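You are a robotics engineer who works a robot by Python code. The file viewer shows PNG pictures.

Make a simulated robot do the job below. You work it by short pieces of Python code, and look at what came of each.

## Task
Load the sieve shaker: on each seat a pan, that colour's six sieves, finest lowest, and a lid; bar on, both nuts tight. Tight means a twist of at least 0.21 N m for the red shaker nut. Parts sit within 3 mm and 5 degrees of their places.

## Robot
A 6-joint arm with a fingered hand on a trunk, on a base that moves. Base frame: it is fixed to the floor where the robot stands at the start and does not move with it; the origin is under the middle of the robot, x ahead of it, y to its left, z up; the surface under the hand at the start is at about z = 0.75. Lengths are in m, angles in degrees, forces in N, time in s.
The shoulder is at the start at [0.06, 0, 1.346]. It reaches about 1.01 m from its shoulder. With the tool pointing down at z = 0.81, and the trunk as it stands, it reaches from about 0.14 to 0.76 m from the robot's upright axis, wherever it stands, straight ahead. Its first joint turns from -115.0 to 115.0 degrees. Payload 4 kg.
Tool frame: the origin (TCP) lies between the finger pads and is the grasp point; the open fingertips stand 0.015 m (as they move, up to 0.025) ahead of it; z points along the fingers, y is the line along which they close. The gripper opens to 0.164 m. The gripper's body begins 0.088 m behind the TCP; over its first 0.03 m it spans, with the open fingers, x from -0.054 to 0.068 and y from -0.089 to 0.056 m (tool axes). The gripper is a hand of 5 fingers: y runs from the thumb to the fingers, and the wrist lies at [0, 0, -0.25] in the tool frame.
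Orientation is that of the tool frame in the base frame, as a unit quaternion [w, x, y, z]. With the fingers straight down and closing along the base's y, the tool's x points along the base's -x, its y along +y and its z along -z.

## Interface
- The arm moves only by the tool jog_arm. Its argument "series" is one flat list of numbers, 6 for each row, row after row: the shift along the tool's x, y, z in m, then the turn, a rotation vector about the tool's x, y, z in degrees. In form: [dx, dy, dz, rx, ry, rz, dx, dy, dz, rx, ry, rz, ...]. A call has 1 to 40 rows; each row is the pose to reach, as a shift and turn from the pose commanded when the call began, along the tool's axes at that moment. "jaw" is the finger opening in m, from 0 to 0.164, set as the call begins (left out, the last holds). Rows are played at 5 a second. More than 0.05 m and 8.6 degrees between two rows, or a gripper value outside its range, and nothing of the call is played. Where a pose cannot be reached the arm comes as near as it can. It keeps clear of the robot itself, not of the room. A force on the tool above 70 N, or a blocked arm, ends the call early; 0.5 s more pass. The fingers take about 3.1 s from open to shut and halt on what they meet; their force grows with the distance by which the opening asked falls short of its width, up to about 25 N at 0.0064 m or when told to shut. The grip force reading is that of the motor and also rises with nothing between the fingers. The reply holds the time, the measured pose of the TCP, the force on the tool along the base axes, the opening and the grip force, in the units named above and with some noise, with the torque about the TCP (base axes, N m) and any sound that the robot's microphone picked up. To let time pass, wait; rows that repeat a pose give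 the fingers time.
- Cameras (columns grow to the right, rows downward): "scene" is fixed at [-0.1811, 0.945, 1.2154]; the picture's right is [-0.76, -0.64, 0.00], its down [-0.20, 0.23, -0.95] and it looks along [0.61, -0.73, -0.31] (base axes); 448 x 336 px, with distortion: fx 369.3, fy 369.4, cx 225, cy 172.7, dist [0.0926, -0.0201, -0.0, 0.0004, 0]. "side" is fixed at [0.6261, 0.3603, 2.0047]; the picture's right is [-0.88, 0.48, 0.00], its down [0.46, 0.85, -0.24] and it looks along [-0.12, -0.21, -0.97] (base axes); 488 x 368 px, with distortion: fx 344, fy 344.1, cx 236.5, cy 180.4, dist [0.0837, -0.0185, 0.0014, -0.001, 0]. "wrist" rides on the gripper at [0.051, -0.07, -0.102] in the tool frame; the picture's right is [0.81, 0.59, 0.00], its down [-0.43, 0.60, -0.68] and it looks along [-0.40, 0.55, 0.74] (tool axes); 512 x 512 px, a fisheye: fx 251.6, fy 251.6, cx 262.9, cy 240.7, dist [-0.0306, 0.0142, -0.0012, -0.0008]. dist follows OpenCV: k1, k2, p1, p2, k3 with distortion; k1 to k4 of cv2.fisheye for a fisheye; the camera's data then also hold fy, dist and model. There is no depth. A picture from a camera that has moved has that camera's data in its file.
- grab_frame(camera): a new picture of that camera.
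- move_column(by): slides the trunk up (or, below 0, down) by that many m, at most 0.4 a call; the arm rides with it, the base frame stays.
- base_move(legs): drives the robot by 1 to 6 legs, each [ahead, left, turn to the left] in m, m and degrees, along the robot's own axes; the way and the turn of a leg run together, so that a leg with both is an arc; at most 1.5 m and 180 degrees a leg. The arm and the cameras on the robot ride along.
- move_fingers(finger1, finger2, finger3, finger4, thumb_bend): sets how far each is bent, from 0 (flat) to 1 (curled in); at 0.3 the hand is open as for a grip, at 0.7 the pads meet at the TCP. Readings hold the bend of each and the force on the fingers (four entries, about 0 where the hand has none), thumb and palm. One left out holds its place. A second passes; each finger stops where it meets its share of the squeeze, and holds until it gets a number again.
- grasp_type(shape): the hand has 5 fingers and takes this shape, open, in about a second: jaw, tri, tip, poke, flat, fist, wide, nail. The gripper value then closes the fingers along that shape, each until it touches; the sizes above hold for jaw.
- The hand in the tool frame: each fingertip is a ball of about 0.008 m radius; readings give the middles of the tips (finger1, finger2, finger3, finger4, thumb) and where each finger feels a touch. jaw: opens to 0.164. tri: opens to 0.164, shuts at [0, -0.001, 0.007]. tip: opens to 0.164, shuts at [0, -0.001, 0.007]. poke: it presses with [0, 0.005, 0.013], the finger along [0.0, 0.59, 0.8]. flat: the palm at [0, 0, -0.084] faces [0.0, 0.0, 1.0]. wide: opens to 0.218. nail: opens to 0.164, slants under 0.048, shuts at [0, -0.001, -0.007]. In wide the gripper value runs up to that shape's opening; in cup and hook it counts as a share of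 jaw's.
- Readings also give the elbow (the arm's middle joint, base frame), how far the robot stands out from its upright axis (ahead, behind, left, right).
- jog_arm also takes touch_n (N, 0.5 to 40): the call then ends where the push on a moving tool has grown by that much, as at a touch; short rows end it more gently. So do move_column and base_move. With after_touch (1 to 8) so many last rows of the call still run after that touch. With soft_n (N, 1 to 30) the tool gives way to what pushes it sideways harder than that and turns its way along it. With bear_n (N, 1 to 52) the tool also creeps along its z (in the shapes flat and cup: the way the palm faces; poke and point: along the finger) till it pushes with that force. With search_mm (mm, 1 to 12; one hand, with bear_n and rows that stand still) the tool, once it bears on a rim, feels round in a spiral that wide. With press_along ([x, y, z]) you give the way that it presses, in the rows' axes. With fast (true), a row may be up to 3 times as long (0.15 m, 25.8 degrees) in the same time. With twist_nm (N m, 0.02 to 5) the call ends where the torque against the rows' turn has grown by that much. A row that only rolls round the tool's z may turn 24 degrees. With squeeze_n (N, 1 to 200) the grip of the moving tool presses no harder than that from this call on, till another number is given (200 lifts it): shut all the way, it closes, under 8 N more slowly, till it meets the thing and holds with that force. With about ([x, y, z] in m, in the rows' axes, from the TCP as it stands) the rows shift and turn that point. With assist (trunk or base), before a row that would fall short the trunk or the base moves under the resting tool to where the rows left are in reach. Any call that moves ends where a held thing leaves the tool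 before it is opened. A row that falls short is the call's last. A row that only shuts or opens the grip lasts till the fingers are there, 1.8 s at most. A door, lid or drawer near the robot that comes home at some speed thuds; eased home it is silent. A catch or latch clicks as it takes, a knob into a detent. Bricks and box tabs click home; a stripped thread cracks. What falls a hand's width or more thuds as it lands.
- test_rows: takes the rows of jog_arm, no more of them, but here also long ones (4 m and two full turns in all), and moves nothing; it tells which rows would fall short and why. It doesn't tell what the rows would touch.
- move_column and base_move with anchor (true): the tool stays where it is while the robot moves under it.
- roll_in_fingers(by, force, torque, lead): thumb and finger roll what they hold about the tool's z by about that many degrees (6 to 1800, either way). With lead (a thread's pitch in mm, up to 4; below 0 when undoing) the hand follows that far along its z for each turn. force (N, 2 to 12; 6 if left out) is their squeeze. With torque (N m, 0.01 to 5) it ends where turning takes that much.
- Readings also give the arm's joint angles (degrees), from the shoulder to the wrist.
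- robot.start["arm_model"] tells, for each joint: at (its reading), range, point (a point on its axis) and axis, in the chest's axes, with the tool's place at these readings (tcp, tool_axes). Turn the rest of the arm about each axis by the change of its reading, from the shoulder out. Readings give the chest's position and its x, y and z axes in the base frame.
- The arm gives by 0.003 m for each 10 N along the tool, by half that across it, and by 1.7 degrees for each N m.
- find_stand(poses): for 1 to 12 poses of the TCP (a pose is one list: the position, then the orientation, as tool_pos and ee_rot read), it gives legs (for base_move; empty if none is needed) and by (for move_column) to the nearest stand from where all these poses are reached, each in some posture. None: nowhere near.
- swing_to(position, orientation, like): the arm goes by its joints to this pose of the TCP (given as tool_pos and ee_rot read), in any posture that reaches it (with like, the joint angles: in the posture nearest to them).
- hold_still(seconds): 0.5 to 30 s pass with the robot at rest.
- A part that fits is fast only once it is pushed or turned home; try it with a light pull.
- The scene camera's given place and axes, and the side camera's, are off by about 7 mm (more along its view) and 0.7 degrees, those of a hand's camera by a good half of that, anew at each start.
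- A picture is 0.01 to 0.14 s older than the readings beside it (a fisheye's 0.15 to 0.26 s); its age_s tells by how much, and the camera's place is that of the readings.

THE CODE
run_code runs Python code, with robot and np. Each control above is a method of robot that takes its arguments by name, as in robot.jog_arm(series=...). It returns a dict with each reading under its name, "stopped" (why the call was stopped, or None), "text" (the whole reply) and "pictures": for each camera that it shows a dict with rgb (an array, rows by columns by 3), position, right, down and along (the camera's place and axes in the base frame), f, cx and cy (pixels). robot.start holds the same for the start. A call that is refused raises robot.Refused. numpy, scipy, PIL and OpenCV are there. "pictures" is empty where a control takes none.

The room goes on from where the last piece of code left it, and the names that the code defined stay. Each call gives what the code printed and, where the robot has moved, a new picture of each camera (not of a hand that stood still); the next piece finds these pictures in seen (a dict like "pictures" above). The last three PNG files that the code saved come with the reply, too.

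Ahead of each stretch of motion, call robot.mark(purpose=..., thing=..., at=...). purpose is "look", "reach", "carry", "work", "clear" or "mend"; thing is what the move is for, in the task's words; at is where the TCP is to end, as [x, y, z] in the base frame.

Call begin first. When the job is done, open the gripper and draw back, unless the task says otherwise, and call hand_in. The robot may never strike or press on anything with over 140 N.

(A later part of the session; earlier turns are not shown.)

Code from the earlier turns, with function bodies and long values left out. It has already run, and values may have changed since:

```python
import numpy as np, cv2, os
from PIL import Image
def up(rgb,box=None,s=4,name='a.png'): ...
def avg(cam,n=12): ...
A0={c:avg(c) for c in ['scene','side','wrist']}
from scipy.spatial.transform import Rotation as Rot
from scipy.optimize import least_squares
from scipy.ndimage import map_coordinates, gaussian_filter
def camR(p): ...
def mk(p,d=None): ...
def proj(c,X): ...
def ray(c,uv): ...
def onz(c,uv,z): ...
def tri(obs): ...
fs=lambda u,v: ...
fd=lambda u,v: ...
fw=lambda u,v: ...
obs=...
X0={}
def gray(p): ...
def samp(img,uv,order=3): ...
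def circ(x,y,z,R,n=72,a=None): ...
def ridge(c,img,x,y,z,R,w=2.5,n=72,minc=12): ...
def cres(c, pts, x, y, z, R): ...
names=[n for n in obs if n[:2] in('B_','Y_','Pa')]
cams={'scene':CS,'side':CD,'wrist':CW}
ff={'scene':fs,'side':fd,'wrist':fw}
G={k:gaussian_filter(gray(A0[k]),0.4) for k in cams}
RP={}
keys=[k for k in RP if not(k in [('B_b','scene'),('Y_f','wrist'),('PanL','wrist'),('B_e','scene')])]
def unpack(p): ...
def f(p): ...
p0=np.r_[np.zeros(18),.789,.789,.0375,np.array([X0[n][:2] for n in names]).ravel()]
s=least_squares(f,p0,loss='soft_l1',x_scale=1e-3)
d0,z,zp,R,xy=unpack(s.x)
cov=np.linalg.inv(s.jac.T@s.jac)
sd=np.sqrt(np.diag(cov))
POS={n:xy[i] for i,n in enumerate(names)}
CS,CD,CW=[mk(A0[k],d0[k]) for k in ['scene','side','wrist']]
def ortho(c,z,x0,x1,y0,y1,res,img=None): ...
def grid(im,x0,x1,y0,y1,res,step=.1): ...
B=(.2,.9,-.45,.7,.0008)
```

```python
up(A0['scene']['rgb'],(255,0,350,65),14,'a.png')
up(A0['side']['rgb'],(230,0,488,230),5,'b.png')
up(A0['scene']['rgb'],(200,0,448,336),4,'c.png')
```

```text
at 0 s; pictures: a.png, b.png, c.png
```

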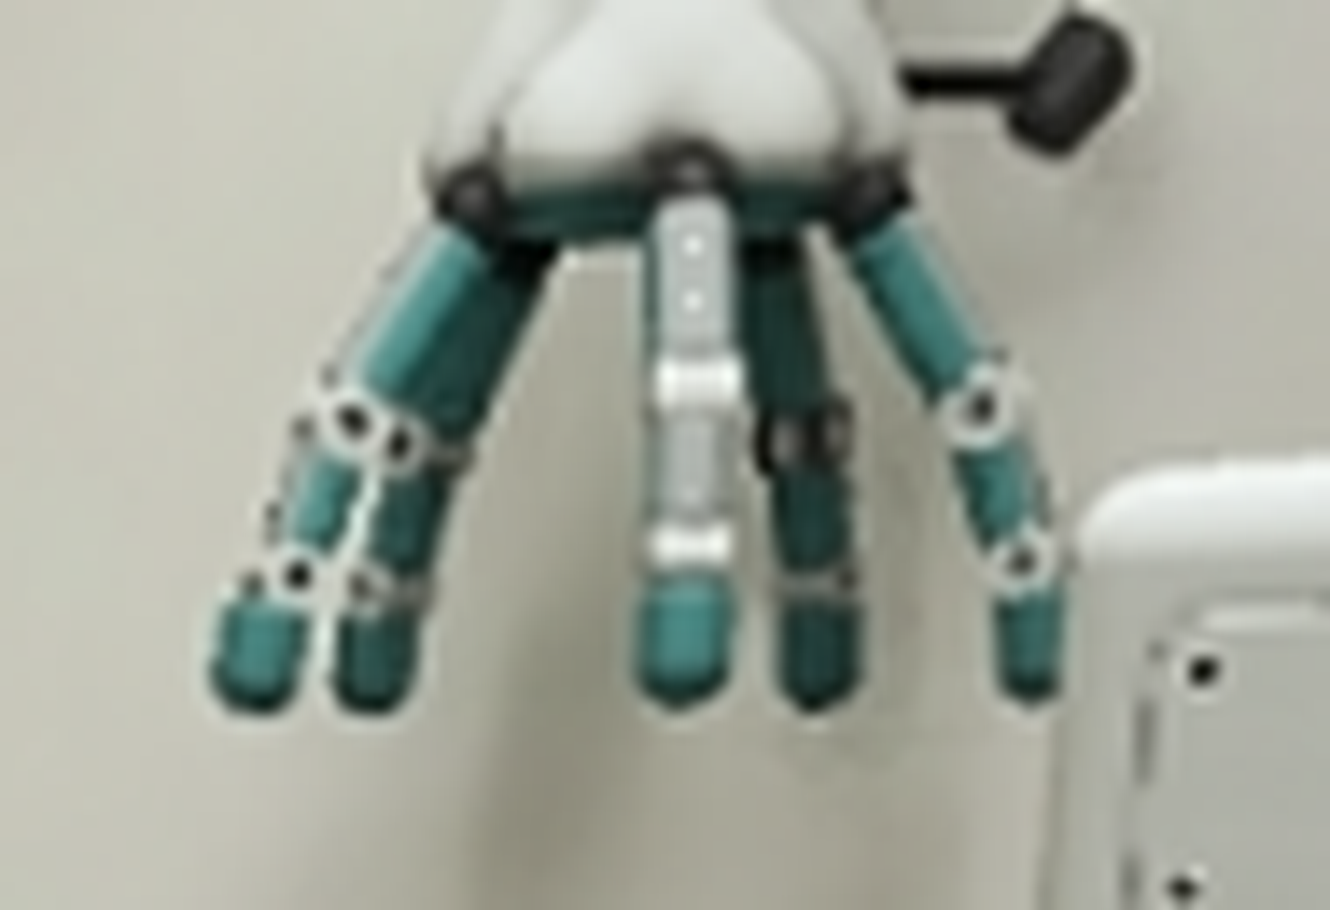

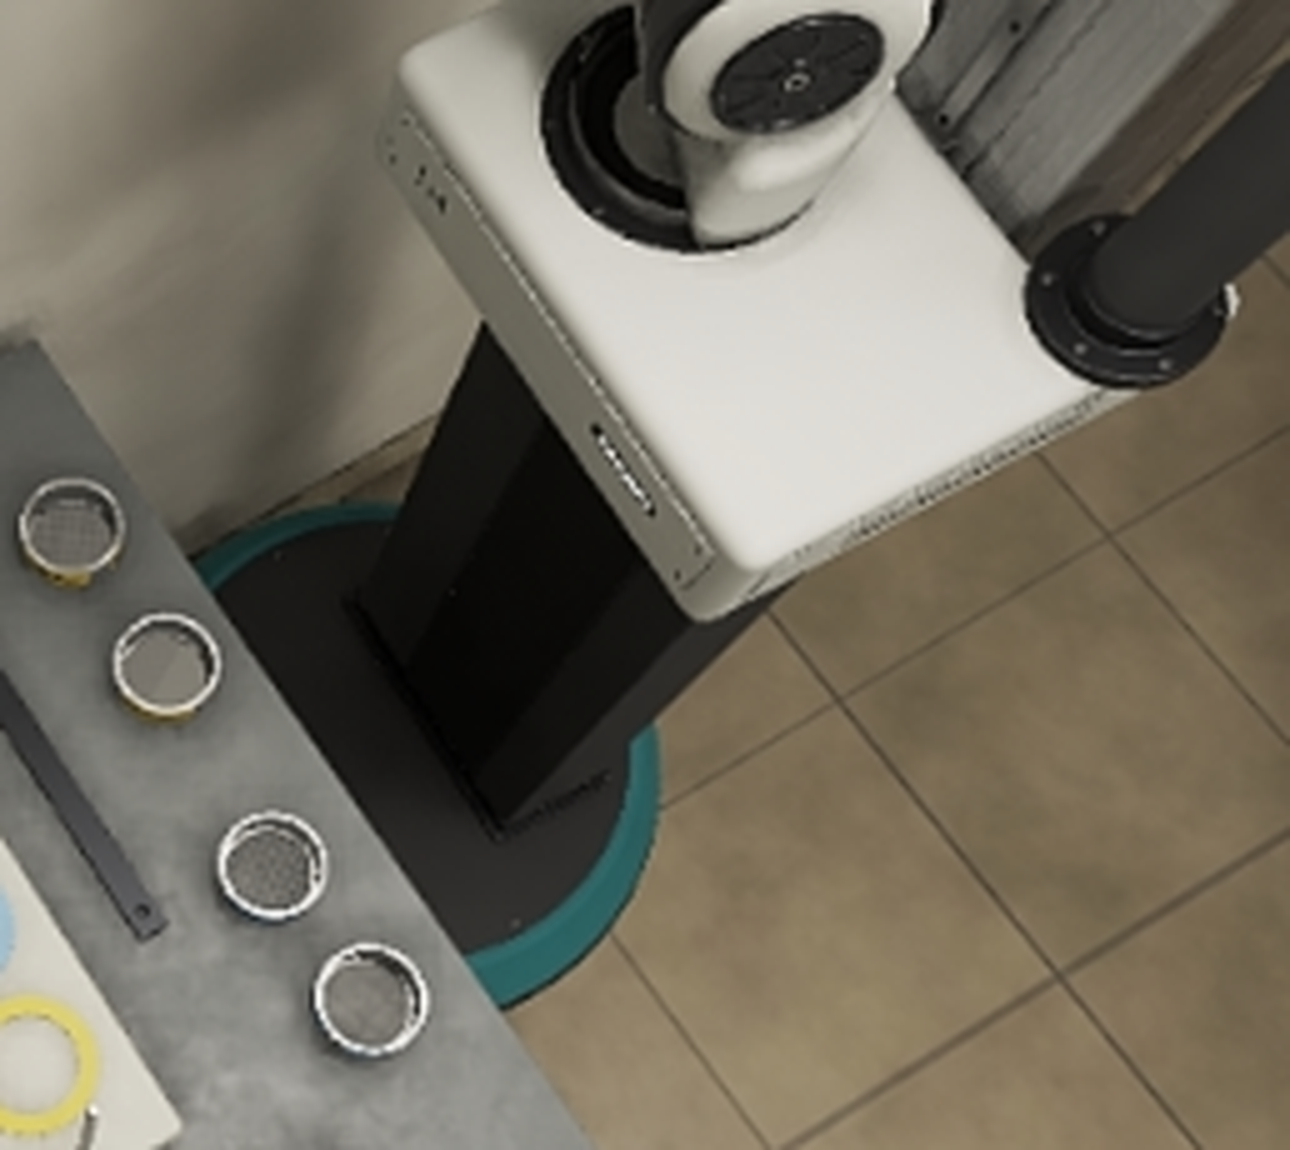

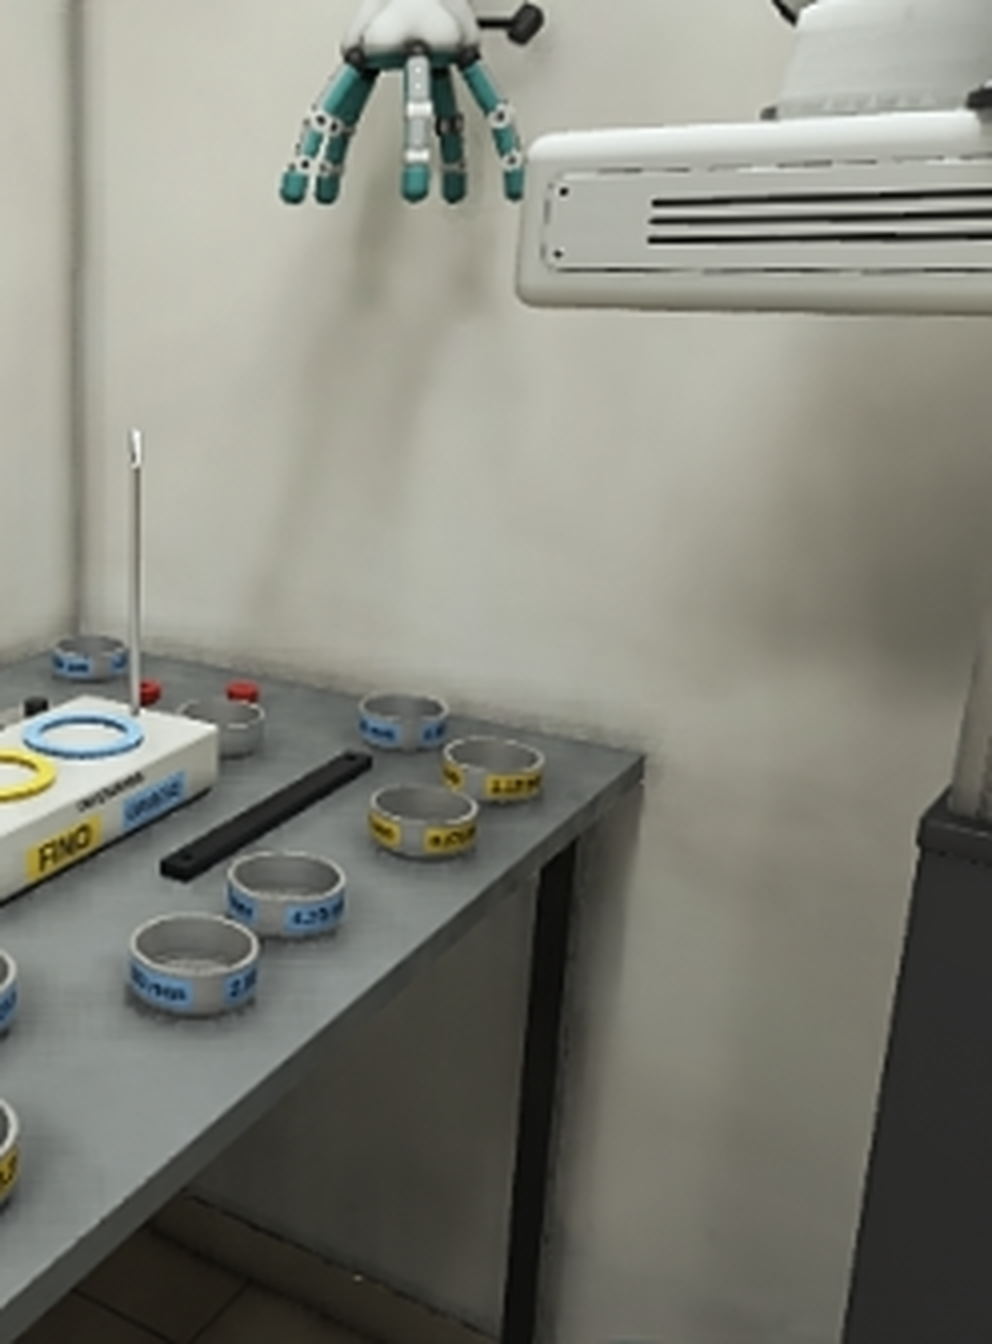

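```python
fb=lambda u,v:(230+u/5-.5,v/5-.5)
fc=lambda u,v:(200+u/4-.5,v/4-.5)
print('plate FL top',tri([(CS,fc(530,138)),(CD,fb(742,570))]))
print('plate FL bot',tri([(CS,fc(520,303)),(CD,fb(703,620))]))
for z in (1.24,1.26):print('plate FR',onz(CD,fb(402,55),z))
for z in (.15,.2,.25): print('col',z,onz(CD,fb(355,600),z),onz(CD,fb(497,828),z),'base',onz(CD,fb(660,790),z))
print('table FR',tri([(CS,fs(1324,396)),(CD,fd(625,68)),(CW,fw(728,20))]))
print('table far R',tri([(CS,fs(760,280)),(CD,fd(55,380))]))
print('table FL',onz(CD,fd(1180,872),.752))
print('wall foot',onz(CD,fb(200,548),0),onz(CD,fb(440,412),0),onz(CD,fb(440,412),0.08))
print('wall corner',onz(CD,fd(0,335),0.85),ray(CS,fc(80,400)),CS['C'])
print('leg',onz(CS,fc(558,850),.72))
Q=[0,0,1,0]
def qyaw(psi):
    # tool pointing down, turned by psi about base z from the start orientation
    r=Rot.from_euler('z',psi,degrees=True)*Rot.from_quat([0,1,0,0]); q=r.as_quat(); return [q[3],q[0],q[1],q[2]]
ps=[[*POS[n],.785,*Q] for n in ['B_b','Y_f','B_e','Y_a','Y_b','B_c','B_d','Y_d']]+[[.553,.021,1.09,*Q],[.541,.274,1.09,*Q]]
r=robot.find_stand(poses=[list(map(float,p)) for p in ps]); print(r['text'])
```

```text
plate FL top (array([0.1603, 0.2146, 1.2438]), [array([-1.7,  1.1]), array([ 1. , -1.3])])
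plate FL bot (array([0.153 , 0.2157, 1.1702]), [array([ 0.4, -0.2]), array([-0.2,  0.3])])
plate FR [[ 0.1547 -0.105   1.24  ]]
plate FR [[ 0.167  -0.0927  1.26  ]]
col 0.15 [[-0.0945 -0.1798  0.15  ]] [[-0.0901  0.1316  0.15  ]] base [[-0.2717  0.1813  0.15  ]]
col 0.2 [[-0.075  -0.1651  0.2   ]] [[-0.0708  0.1379  0.2   ]] base [[-0.2475  0.1862  0.2   ]]
col 0.25 [[-0.0556 -0.1505  0.25  ]] [[-0.0515  0.1442  0.25  ]] base [[-0.2233  0.1911  0.25  ]]
table FR (array([ 0.2499, -0.3242,  0.7537]), [array([ 0.1, -0.3]), array([0.5, 0.5]), array([-1. , -0.4])])
table far R (array([ 0.8854, -0.2946,  0.7533]), [array([-0.1,  0. ]), array([ 0. , -0.2])])
table FL [[0.2065 0.5956 0.752 ]]
wall foot [[-0.0187 -0.3786  0.    ]] [[-0.3805 -0.3922  0.    ]] [[-0.3403 -0.362   0.08  ]]
wall corner [[ 0.8905 -0.3044  0.85  ]] [[ 0.6469 -0.7538 -0.1157]] [-0.179   0.9412  1.2139]
leg [[ 0.2509 -0.1518  0.72  ]]
legs: None
by: None
at 0 s; pictures: scene, wrist, side
```

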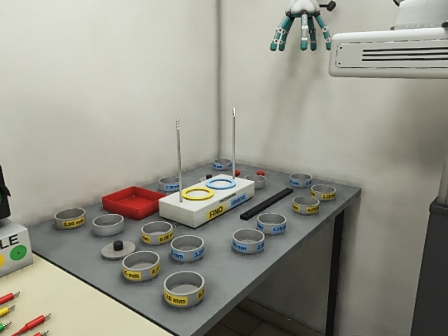

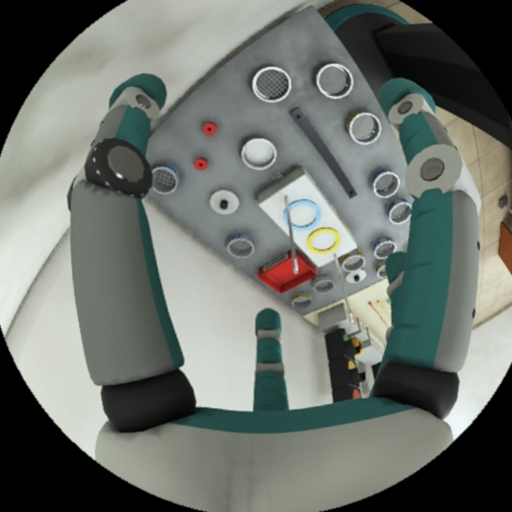

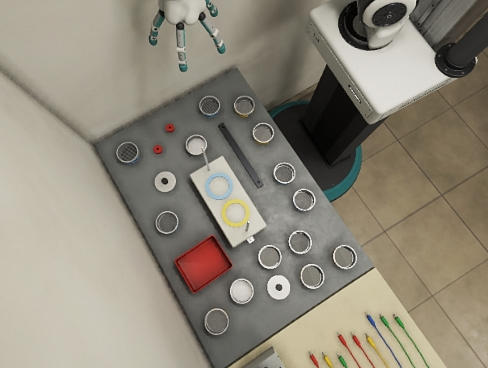

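```python
AM=robot.start['arm_model']
def fk(q,chest=np.zeros(3)):
    T=np.eye(4); pts=[]
    for i in range(7):
        a=np.array(AM['axis'][i]); p=np.array(AM['point'][i])
        pts.append((T@np.r_[p,1])[:3]+chest)
        if np.linalg.norm(a)<.5: continue
        Rm=Rot.from_rotvec(a/np.linalg.norm(a)*np.radians(q[i]-AM['at'][i])).as_matrix()
        M=np.eye(4); M[:3,:3]=Rm; M[:3,3]=p-Rm@p; T=T@M
    return (T@np.r_[AM['tcp'],1])[:3]+chest, T[:3,:3]@np.array(AM['tool_axes']).T, pts
def Ryaw(psi): return (Rot.from_euler('z',psi,degrees=True)*Rot.from_quat([0,1,0,0])).as_matrix()
def ik(p,psi,chest):
    d=np.array(p)-chest-[.0588,0,0]; j1=-np.degrees(np.arctan2(d[1],d[0]))
    def f(v):
        q=[j1,v[0],0,v[1],0,180-v[0]-v[1],-90-psi-j1]; return fk(q,chest)[0]-p
    s=least_squares(f,[50,90],bounds=([-60,12],[179,175]))
    v=s.x; q=np.array([j1,v[0],0,v[1],0,180-v[0]-v[1],-90-psi-j1])
    return q,np.linalg.norm(s.fun),fk(q,chest)[2][3]
for ch in ([.12,.14,1.30],[.14,.14,1.346]):
    print(ch)
    for n,p in [(n,[*POS[n],.78]) for n in names]+[(n+'up',[*POS[n],.9]) for n in ['B_c','B_d','Y_b','B_b','Y_f']]+[('rodB',[.553,.021,1.1]),('rodY',[.541,.274,1.1]),('seat',[.55,.09,.84])]:
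        q,e,el=ik(p,-33,np.array(ch)); print(' ',n,q.round(0),round(e,4),el.round(2))
def fstand(L):
    r=robot.find_stand(poses=[[*map(float,p),*map(float,qyaw(psi))] for p,psi in L]); return r['text'].split('\n')[:2]
print(fstand([([*POS[n],.78],-33) for n in ['B_b','Y_f']]))
print(fstand([([*POS[n],.78],-33) for n in ['B_b','Y_f','B_c','B_d','Y_b','Y_a','Y_d']]))
```

```text
[0.12, 0.14, 1.3]
  B_a [  55.   63.    0.  108.    0.    9. -112.] 0.0002 [ 0.37 -0.13  1.42]
  Y_a [  65.   61.    0.  126.    0.   -7. -122.] 0.0003 [ 0.31 -0.16  1.44]
  Y_b [  52.   65.    0.  140.    0.  -25. -109.] 0.0003 [ 0.39 -0.12  1.41]
  B_b [ 29.  91.   0.  39.   0.  50. -86.] 0.0001 [ 0.49 -0.03  1.26]
  PanR [ 33.  64.   0. 107.   0.   9. -90.] 0.0001 [ 0.46 -0.04  1.42]
  B_c [ -7.  71.   0. 146.   0. -37. -50.] 0.0001 [0.52 0.18 1.38]
  B_d [-48.  67.   0. 141.   0. -28.  -9.] 0.0002 [0.41 0.39 1.41]
  B_e [  3.  75.   0.  75.   0.  31. -60.] 0.0001 [0.53 0.12 1.36]
  B_f [-50.  61.   0. 123.   0.  -5.  -7.] 0.0003 [0.39 0.39 1.44]
  Y_c [-37.  63.   0. 111.   0.   6. -20.] 0.0002 [0.44 0.34 1.43]
  Y_d [-74.  62.   0. 115.   0.   3.  17.] 0.0003 [0.27 0.46 1.43]
  Y_e [-57.  64.   0. 106.   0.  10.   0.] 0.0003 [0.36 0.42 1.42]
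  PanL [-32.  71.   0.  83.   0.  26. -25.] 0.0002 [0.47 0.33 1.38]
  Y_f [-30.  89.   0.  43.   0.  48. -27.] 0.0003 [0.48 0.32 1.27]
  B_cup [ -7.  43.   0. 162.   0. -24. -50.] 0.0001 [0.44 0.17 1.53]
  B_dup [-48.  39.   0. 156.   0. -15.  -9.] 0.0002 [0.35 0.33 1.55]
  Y_bup [  52.   38.    0.  154.    0.  -12. -109.] 0.0002 [ 0.33 -0.06  1.55]
  B_bup [ 29.  72.   0.  56.   0.  52. -86.] 0.0 [ 0.48 -0.03  1.37]
  Y_fup [-30.  71.   0.  59.   0.  50. -27.] 0.0002 [0.48 0.31 1.38]
  rodB [ 18.  11.   0. 130.   0.  39. -75.] 0.0001 [0.28 0.11 1.64]
  rodY [-20.  10.   0. 131.   0.  39. -37.] 0.0002 [0.27 0.18 1.64]
  seat [  8.  52.   0. 123.   0.   5. -65.] 0.0001 [0.48 0.1  1.49]
[0.14, 0.14, 1.346]
  B_a [  57.   70.    0.  104.    0.    5. -114.] 0.0003 [ 0.39 -0.15  1.43]
  Y_a [  69.   69.    0.  121.    0.  -10. -126.] 0.0004 [ 0.32 -0.18  1.43]
  Y_b [  56.   75.    0.  134.    0.  -29. -113.] 0.0003 [ 0.39 -0.15  1.4 ]
  B_b [ 30.  95.   0.  37.   0.  47. -87.] 0.0001 [ 0.5  -0.03  1.27]
  PanR [ 34.  70.   0. 104.   0.   5. -91.] 0.0002 [ 0.48 -0.05  1.43]
  B_c [ -8.  82.   0. 140.   0. -42. -49.] 0.0001 [0.55 0.19 1.36]
  B_d [-52.  76.   0. 136.   0. -32.  -5.] 0.0003 [0.41 0.42 1.39]
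  B_e [  3.  79.   0.  74.   0.  27. -60.] 0.0001 [0.55 0.12 1.37]
  B_f [-53.  69.   0. 119.   0.  -9.  -4.] 0.0003 [0.41 0.41 1.44]
  Y_c [-39.  70.   0. 108.   0.   2. -18.] 0.0003 [0.47 0.35 1.43]
  Y_d [-77.  69.   0. 111.   0.  -0.  20.] 0.0003 [0.28 0.47 1.43]
  Y_e [-60.  71.   0. 103.   0.   7.   3.] 0.0003 [0.37 0.44 1.43]
  PanL [-34.  77.   0.  81.   0.  22. -23.] 0.0003 [0.49 0.33 1.39]
  Y_f [-31.  93.   0.  42.   0.  45. -26.] 0.0003 [0.5  0.32 1.29]
  B_cup [ -8.  58.   0. 158.   0. -36. -49.] 0.0001 [0.51 0.18 1.5 ]
  B_dup [-52.  52.   0. 152.   0. -24.  -5.] 0.0002 [0.38 0.38 1.54]
  Y_bup [  56.   50.    0.  151.    0.  -21. -113.] 0.0002 [ 0.36 -0.11  1.54]
  B_bup [ 30.  75.   0.  58.   0.  47. -87.] 0.0 [ 0.5  -0.03  1.4 ]
  Y_fup [-31.  74.   0.  61.   0.  45. -26.] 0.0002 [0.5  0.32 1.41]
  rodB [ 19.  15.   0. 133.   0.  31. -76.] 0.0001 [0.32 0.1  1.68]
  rodY [-21.  15.   0. 135.   0.  31. -36.] 0.0002 [0.32 0.19 1.68]
  seat [  8.  59.   0. 122.   0.  -1. -65.] 0.0 [0.52 0.09 1.49]
['legs: [[0.225, 0.15, 0.0]]', 'by: -0.2']
['legs: None', 'by: None']
at 0 s; pictures: scene, wrist, side
```

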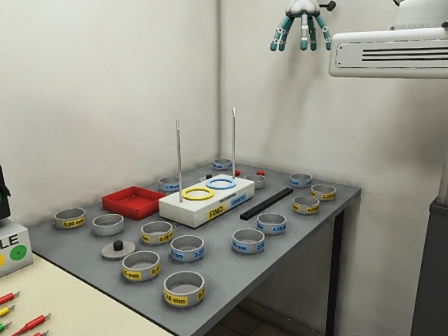

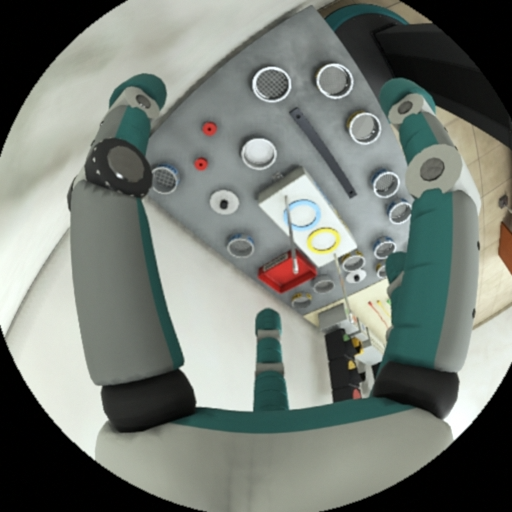

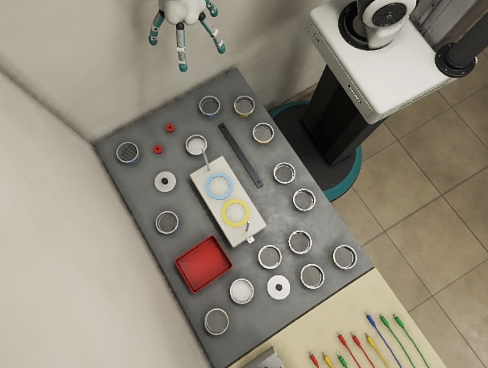

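```python
def q2R(q): return Rot.from_quat([q[1],q[2],q[3],q[0]]).as_matrix()
def yawof(Rm):
    M=Rm@Ryaw(0).T; return np.degrees(np.arctan2(M[1,0]-M[0,1],M[0,0]+M[1,1]))
CMD={'p':np.array([0.46,-0.2026,1.2275]),'R':Ryaw(0)}
def rows_from(poses,p0=None,R0=None):
    p0=CMD['p'] if p0 is None else p0; R0=CMD['R'] if R0 is None else R0
    out=[]
    for p,Rm in poses:
        if np.isscalar(Rm): Rm=Ryaw(Rm)
        out+=list(R0.T@(np.array(p)-p0))+list(Rot.from_matrix(R0.T@Rm).as_rotvec(degrees=True))
    return [float(round(v,5)) for v in out]
for i in range(4):
    p=robot.grab_frame(camera='wrist'); print(p.keys() if i==0 else '',p['pictures']['wrist']['position'],p['pictures']['wrist']['along'])
def test(poses,shift=np.zeros(3)):
    r=robot.test_rows(series=rows_from([(np.array(p)-shift,a) for p,a in poses])); return r['text']
sh=np.array([.13,.14,0])
mid=[.45,.15,.95]
print(test([([.55,-.09,1.0],-33),([.65,-.15,.9],-33),([*POS['B_b'],.85],-33),([*POS['B_b'],.775],-33)],sh))
print(test([([.45,-.09,1.1],-33),(mid,-33),([.38,.156,.86],-33),([*POS['B_c'],.82],-33),([*POS['B_c'],.775],-33)],sh))
print(test([([.45,-.09,1.1],-33),(mid,-33),([.38,.27,.86],-33),([*POS['B_d'],.83],-33),([*POS['B_d'],.775],-33)],sh))
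print(test([([.45,-.09,1.1],-33),(mid,-33),([.6,.45,.9],-33),([*POS['Y_f'],.85],-33),([*POS['Y_f'],.775],-33)],sh))
```

```text
dict_keys(['stopped', 'text', 'taken', 'pictures']) [ 0.4093 -0.2722  1.3295] [ 0.3986  0.5481 -0.7354]
 [ 0.4093 -0.2722  1.3295] [ 0.3986  0.5481 -0.7354]
 [ 0.4093 -0.2722  1.3295] [ 0.3986  0.5481 -0.7354]
 [ 0.4093 -0.2722  1.3295] [ 0.3986  0.5481 -0.7354]
every row is in reach
fingertips at the last pose, as now bent (base frame): [[0.566, -0.31, 0.768], [0.647, -0.243, 0.768], [0.736, -0.301, 0.768], [0.708, -0.403, 0.768], [0.603, -0.409, 0.768]]
would fall short: row 2, 3, 4, 5 (row 2: joint 3 at its end (1 is at the shoulder); short by 0.154 m and 0.0 degrees; another posture of the arm reaches the last pose; with assist the robot looks for a place from which the rows are in reach)
fingertips at the last pose, as now bent (base frame): [[0.096, 0.038, 0.768], [0.178, 0.105, 0.768], [0.267, 0.048, 0.768], [0.239, -0.055, 0.768], [0.134, -0.06, 0.768]]
would fall short: row 2, 3, 4, 5 (row 2: joint 3 at its end (1 is at the shoulder); short by 0.154 m and 0.0 degrees; another posture of the arm reaches the last pose; with assist the robot looks for a place from which the rows are in reach)
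fingertips at the last pose, as now bent (base frame): [[0.086, 0.158, 0.768], [0.168, 0.225, 0.768], [0.257, 0.167, 0.768], [0.229, 0.065, 0.768], [0.124, 0.059, 0.768]]
would fall short: row 2 (row 2: joint 3 at its end (1 is at the shoulder); short by 0.154 m and 0.0 degrees; another posture of the arm reaches the last pose; with assist the robot looks for a place from which the rows are in reach)
fingertips at the last pose, as now bent (base frame): [[0.55, 0.364, 0.768], [0.632, 0.431, 0.768], [0.721, 0.373, 0.768], [0.693, 0.271, 0.768], [0.588, 0.265, 0.768]]
at 0 s; pictures: scene, wrist, side
```

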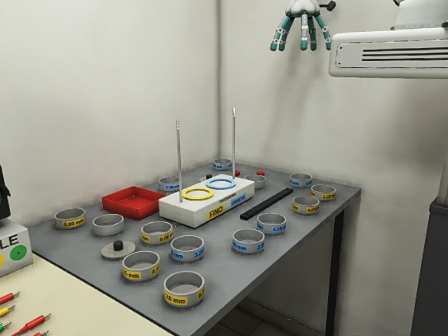

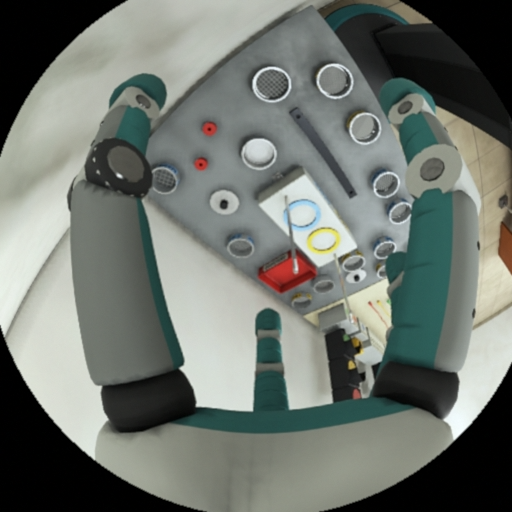

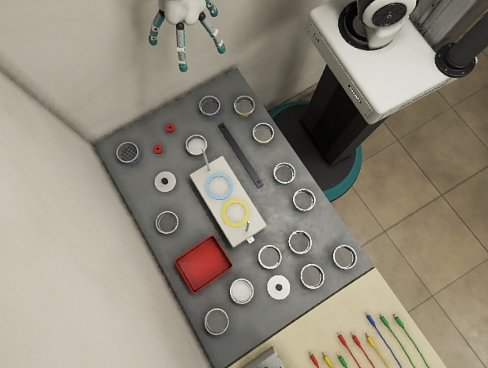

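```python
VIEWS=[dict(name='start',cam=A0['wrist'],r=robot.start)]
LOG=[]
def show(r,full=False):
    LOG.append(r)
    Rm=q2R(r['ee_rot']); tilt=np.degrees(Rot.from_matrix(Rm@Ryaw(yawof(Rm)).T).as_rotvec())
    print('t',r['clock'],'stop',r['stopped'],'p',r['tool_pos'],'yaw %.2f'%yawof(Rm),'tilt',tilt[:2].round(2),'F',r['contact_force'],'M',r['moment'],'w',r['width'],'g',r['finger_force'])
    if full: print(r['text'])
    return r
def avgq(cam,n=6):
    fr=[]
    for i in range(n):
        p=robot.grab_frame(camera=cam)['pictures'][cam]; fr.append(p['rgb'].astype(np.float32))
    p=dict(p); p['f32']=np.mean(fr,0); p['rgb']=np.clip(p['f32']+.5,0,255).astype(np.uint8); return p
def view(name,n=8):
    v=dict(name=name,cam=avgq('wrist',n),r=LOG[-1],cmd=(CMD['p'].copy(),CMD['R'].copy()),scene=avgq('scene',2),side=avgq('side',2)); VIEWS.append(v); return v
robot.mark(purpose='reach',thing='pan',at=[0.56,-0.06,1.2275])
r=show(robot.base_move(legs=[[0.10,0.14,0]]),True)
CMD['p']=np.array(r['tool_pos']); CMD['R']=q2R(r['ee_rot'])
v=view('afterbase')
up(v['cam']['rgb'],None,2.5,'a.png')
```

```text
t 1.9 stop None p [0.5623, -0.0646, 1.2264] yaw 0.11 tilt [-0.11 -0.  ] F [-0.5, 0.6, -0.9] M [-0.05, 0.0, -0.04] w 0.1641 g 0.0
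clock: 1.9
tool_pos: [0.5623, -0.0646, 1.2264]
ee_rot: [0.0, -0.001, 1.0, -0.001]
contact_force: [-0.5, 0.6, -0.9]
moment: [-0.05, 0.0, -0.04]
width: 0.1641
finger_force: 0.0
shape: jaw
bend: [0.3, 0.3, 0.3, 0.3, 0.3]
finger forces: [0.0, 0.1, 0.0, 0.0, 0.0, 0.1]
fingertips: [[0.0857, -0.0283, 0.007], [0.0537, 0.0738, 0.0075], [-0.0535, 0.0728, 0.0077], [-0.0848, -0.0281, 0.0077], [0.0, -0.0903, 0.0062]]
joint angles: [27.0, 10.1, 0.0, 116.4, -0.1, 53.6, -116.9]
elbow: [0.2511, 0.0964, 1.6848]
trunk travel left (down, up): [-0.874, 0.116]
robot x, y, heading: [0.1011, 0.1382, 0.0]
stands out: [0.558, 0.342, 0.308, 0.308]
chest position: [0.1025, 0.1398, 1.3463]
chest axes: [[1.0, 0.0001, -0.0012], [-0.0001, 1.0, -0.0006], [0.0012, 0.0006, 1.0]]
at 2 s; pictures: scene, wrist, side, a.png
```

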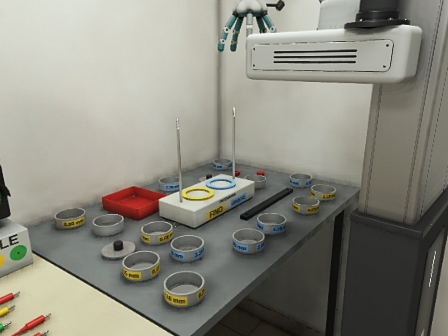

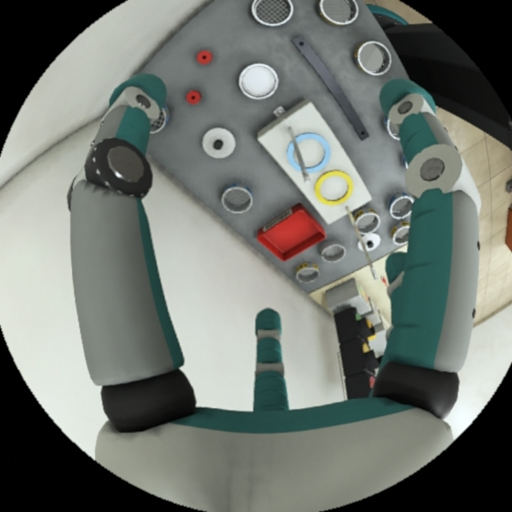

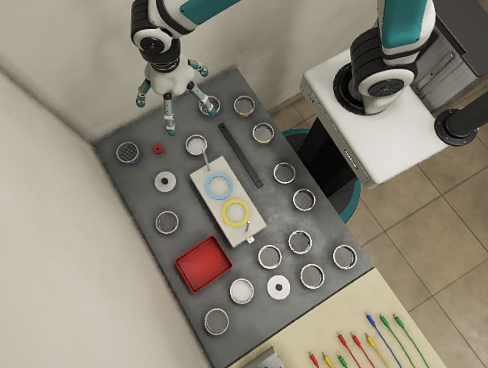

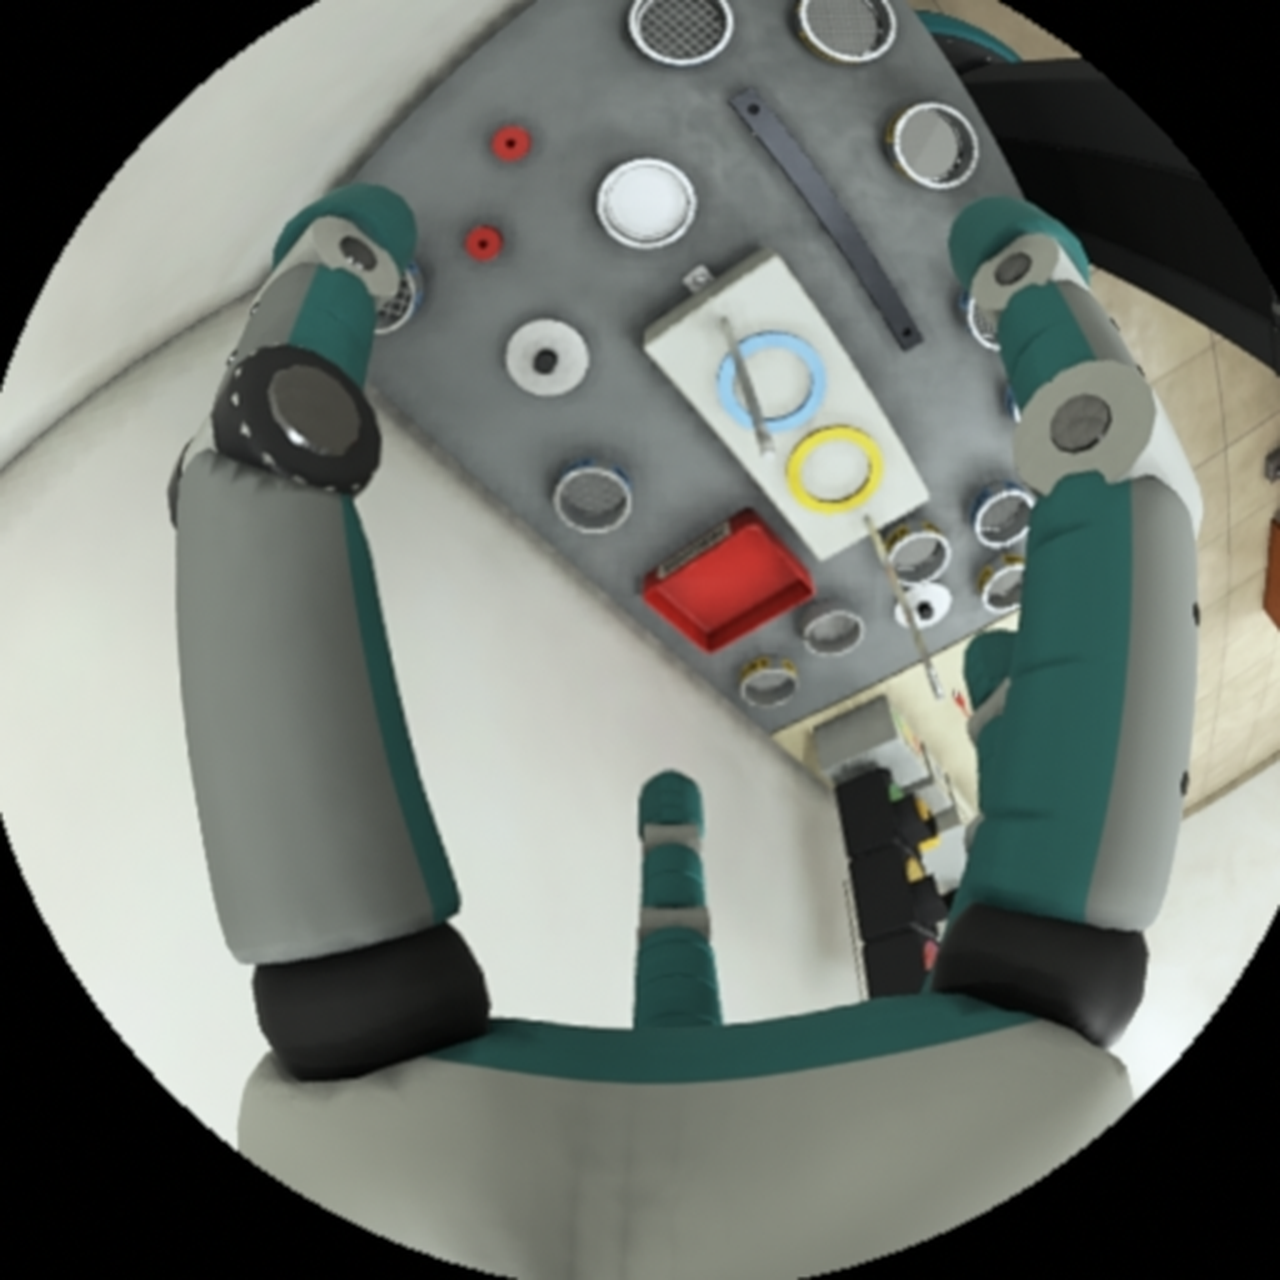

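```python
CHEST=np.array([0.102,0.1395,1.346])
def smooth_path(W,rad=0.05,n=400):
    # W: rows of x,y,z,psi ; corners rounded by quadratic Beziers
    W=np.array(W,float); out=[W[0]]
    rads=[rad]*len(W) if np.isscalar(rad) else [0]+list(rad)+[0]
    for i in range(1,len(W)-1):
        a,b,c=W[i-1],W[i],W[i+1]; la=np.linalg.norm((a-b)[:3])+1e-9; lc=np.linalg.norm((c-b)[:3])+1e-9
        ra=min(rads[i],la*(.5 if i>1 else .9)); rc=min(rads[i],lc*(.5 if i<len(W)-2 else .9))
        p=b+(a-b)*ra/la; q=b+(c-b)*rc/lc
        for t in np.linspace(0,1,15): out.append((1-t)**2*p+2*t*(1-t)*b+t*t*q)
    out.append(W[-1]); out=np.array(out)
    d=np.diff(out,axis=0); ds=np.maximum(np.linalg.norm(d[:,:3],axis=1),abs(d[:,3])*0.0058)+1e-9
    return out,np.r_[0,np.cumsum(ds)]
def plan(W,rad=0.05,vmax=0.042,acc=0.014,v0=0.008,v1=0.005):
    W=[[*CMD['p'],yawof(CMD['R'])]]+[list(w) for w in W]
    P,S=smooth_path(W,rad); L=S[-1]
    s=np.linspace(0,L,500); v=np.minimum(vmax,np.minimum(np.sqrt(v0**2+2*acc*s),np.sqrt(v1**2+2*acc*(L-s))))
    t=np.r_[0,np.cumsum(np.diff(s)/((v[1:]+v[:-1])/2))]; n=max(1,int(np.ceil(t[-1])))
    si=np.interp(np.linspace(0,t[-1],n+1)[1:],t,s)
    return np.array([np.interp(si,S,P[:,k]) for k in range(4)]).T
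def limits(P):
    Qs=[];E=[]
    for p in P:
        q,e,el=ik(p[:3],p[3],CHEST); Qs.append(q); E.append(e)
    Qs=np.array(Qs); return 'rows %d J4 %.0f..%.0f J6 %.0f..%.0f J7 %.0f..%.0f err %.4f'%(len(P),Qs[:,3].min(),Qs[:,3].max(),Qs[:,5].min(),Qs[:,5].max(),Qs[:,6].min(),Qs[:,6].max(),max(E))
def run(P,full=False,**kw):
    P=np.atleast_2d(P)
    r=robot.jog_arm(series=rows_from([(p[:3],float(p[3])) for p in P]),**kw); show(r,full)
    if r['stopped'] is None and not any(k in kw for k in('bear_n','soft_n')):
        CMD['p']=np.array(P[-1][:3],float); CMD['R']=Ryaw(P[-1][3])
        print('   off cmd mm',((np.array(r['tool_pos'])-CMD['p'])*1e3).round(1))
    else:
        CMD['p']=np.array(r['tool_pos']); CMD['R']=Ryaw(yawof(q2R(r['ee_rot'])))
    if 'short' in r['text'] : print(r['text'])
    return r
CMD['p']=np.array([0.5620,-0.0638,1.2266]); CMD['R']=Ryaw(0.05)
x,y=POS['PanR']
P=plan([[x,y-.004,1.1,-15],[x,y,0.85,-33]],rad=.1); print(P,limits(P))
robot.mark(purpose='reach',thing='pan',at=[float(x),float(y),0.79])
r=run(P,jaw=0.104,full=True)
v=view('hoverPanR')
up(v['cam']['rgb'],None,2.5,'a.png')
up(v['scene']['rgb'],(190,30,330,200),7,'b.png')
```

```text
[[  0.5605  -0.0676   1.2136  -1.4926]
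 [  0.5578  -0.0747   1.189   -4.4144]
 [  0.5543  -0.0838   1.1532  -8.4505]
 [  0.5514  -0.0911   1.1147 -12.4271]
 [  0.5493  -0.0961   1.0758 -16.0813]
 [  0.5481  -0.0988   1.0367 -19.4022]
 [  0.5478  -0.0992   0.9974 -22.3859]
 [  0.5478  -0.0986   0.9582 -25.2127]
 [  0.5478  -0.0979   0.9189 -28.0395]
 [  0.5478  -0.0974   0.8838 -30.565 ]
 [  0.5478  -0.097    0.8608 -32.2229]
 [  0.5478  -0.0968   0.85   -33.    ]] rows 12 J4 107..119 J6 13..52 J7 -116..-88 err 0.0002
t 5.4 stop None p [0.5444, -0.0983, 0.8509] yaw -32.77 tilt [ 0.22 -0.06] F [0.6, -0.1, -0.3] M [0.03, 0.01, 0.01] w 0.1038 g 0.1
clock: 5.4
tool_pos: [0.5444, -0.0983, 0.8509]
ee_rot: [0.0, 0.282, 0.959, 0.002]
contact_force: [0.6, -0.1, -0.3]
moment: [0.03, 0.01, 0.01]
width: 0.1038
finger_force: 0.1
shape: jaw
bend: [0.45, 0.45, 0.45, 0.45, 0.45]
finger forces: [0.0, 0.0, 0.0, 0.1, 0.0, 0.0]
fingertips: [[0.0568, -0.0182, 0.0068], [0.0352, 0.0485, 0.0072], [-0.0347, 0.0477, 0.007], [-0.0569, -0.0179, 0.0073], [-0.0002, -0.0599, 0.0066]]
joint angles: [31.8, 60.0, 0.0, 107.4, 1.0, 12.6, -90.0]
elbow: [0.435, -0.0318, 1.4905]
joints allow a turn about the tool's z of: [260.0, -80.0]
trunk travel left (down, up): [-0.874, 0.116]
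robot x, y, heading: [0.1011, 0.1382, 0.0]
stands out: [0.529, 0.342, 0.308, 0.317]
chest position: [0.1038, 0.1384, 1.346]
chest axes: [[1.0, 0.0, -0.0015], [0.0, 1.0, 0.0003], [0.0015, -0.0003, 1.0]]
   off cmd mm [-3.4 -1.5  0.9]
at 5 s; pictures: scene, wrist, side, a.png, b.png
```

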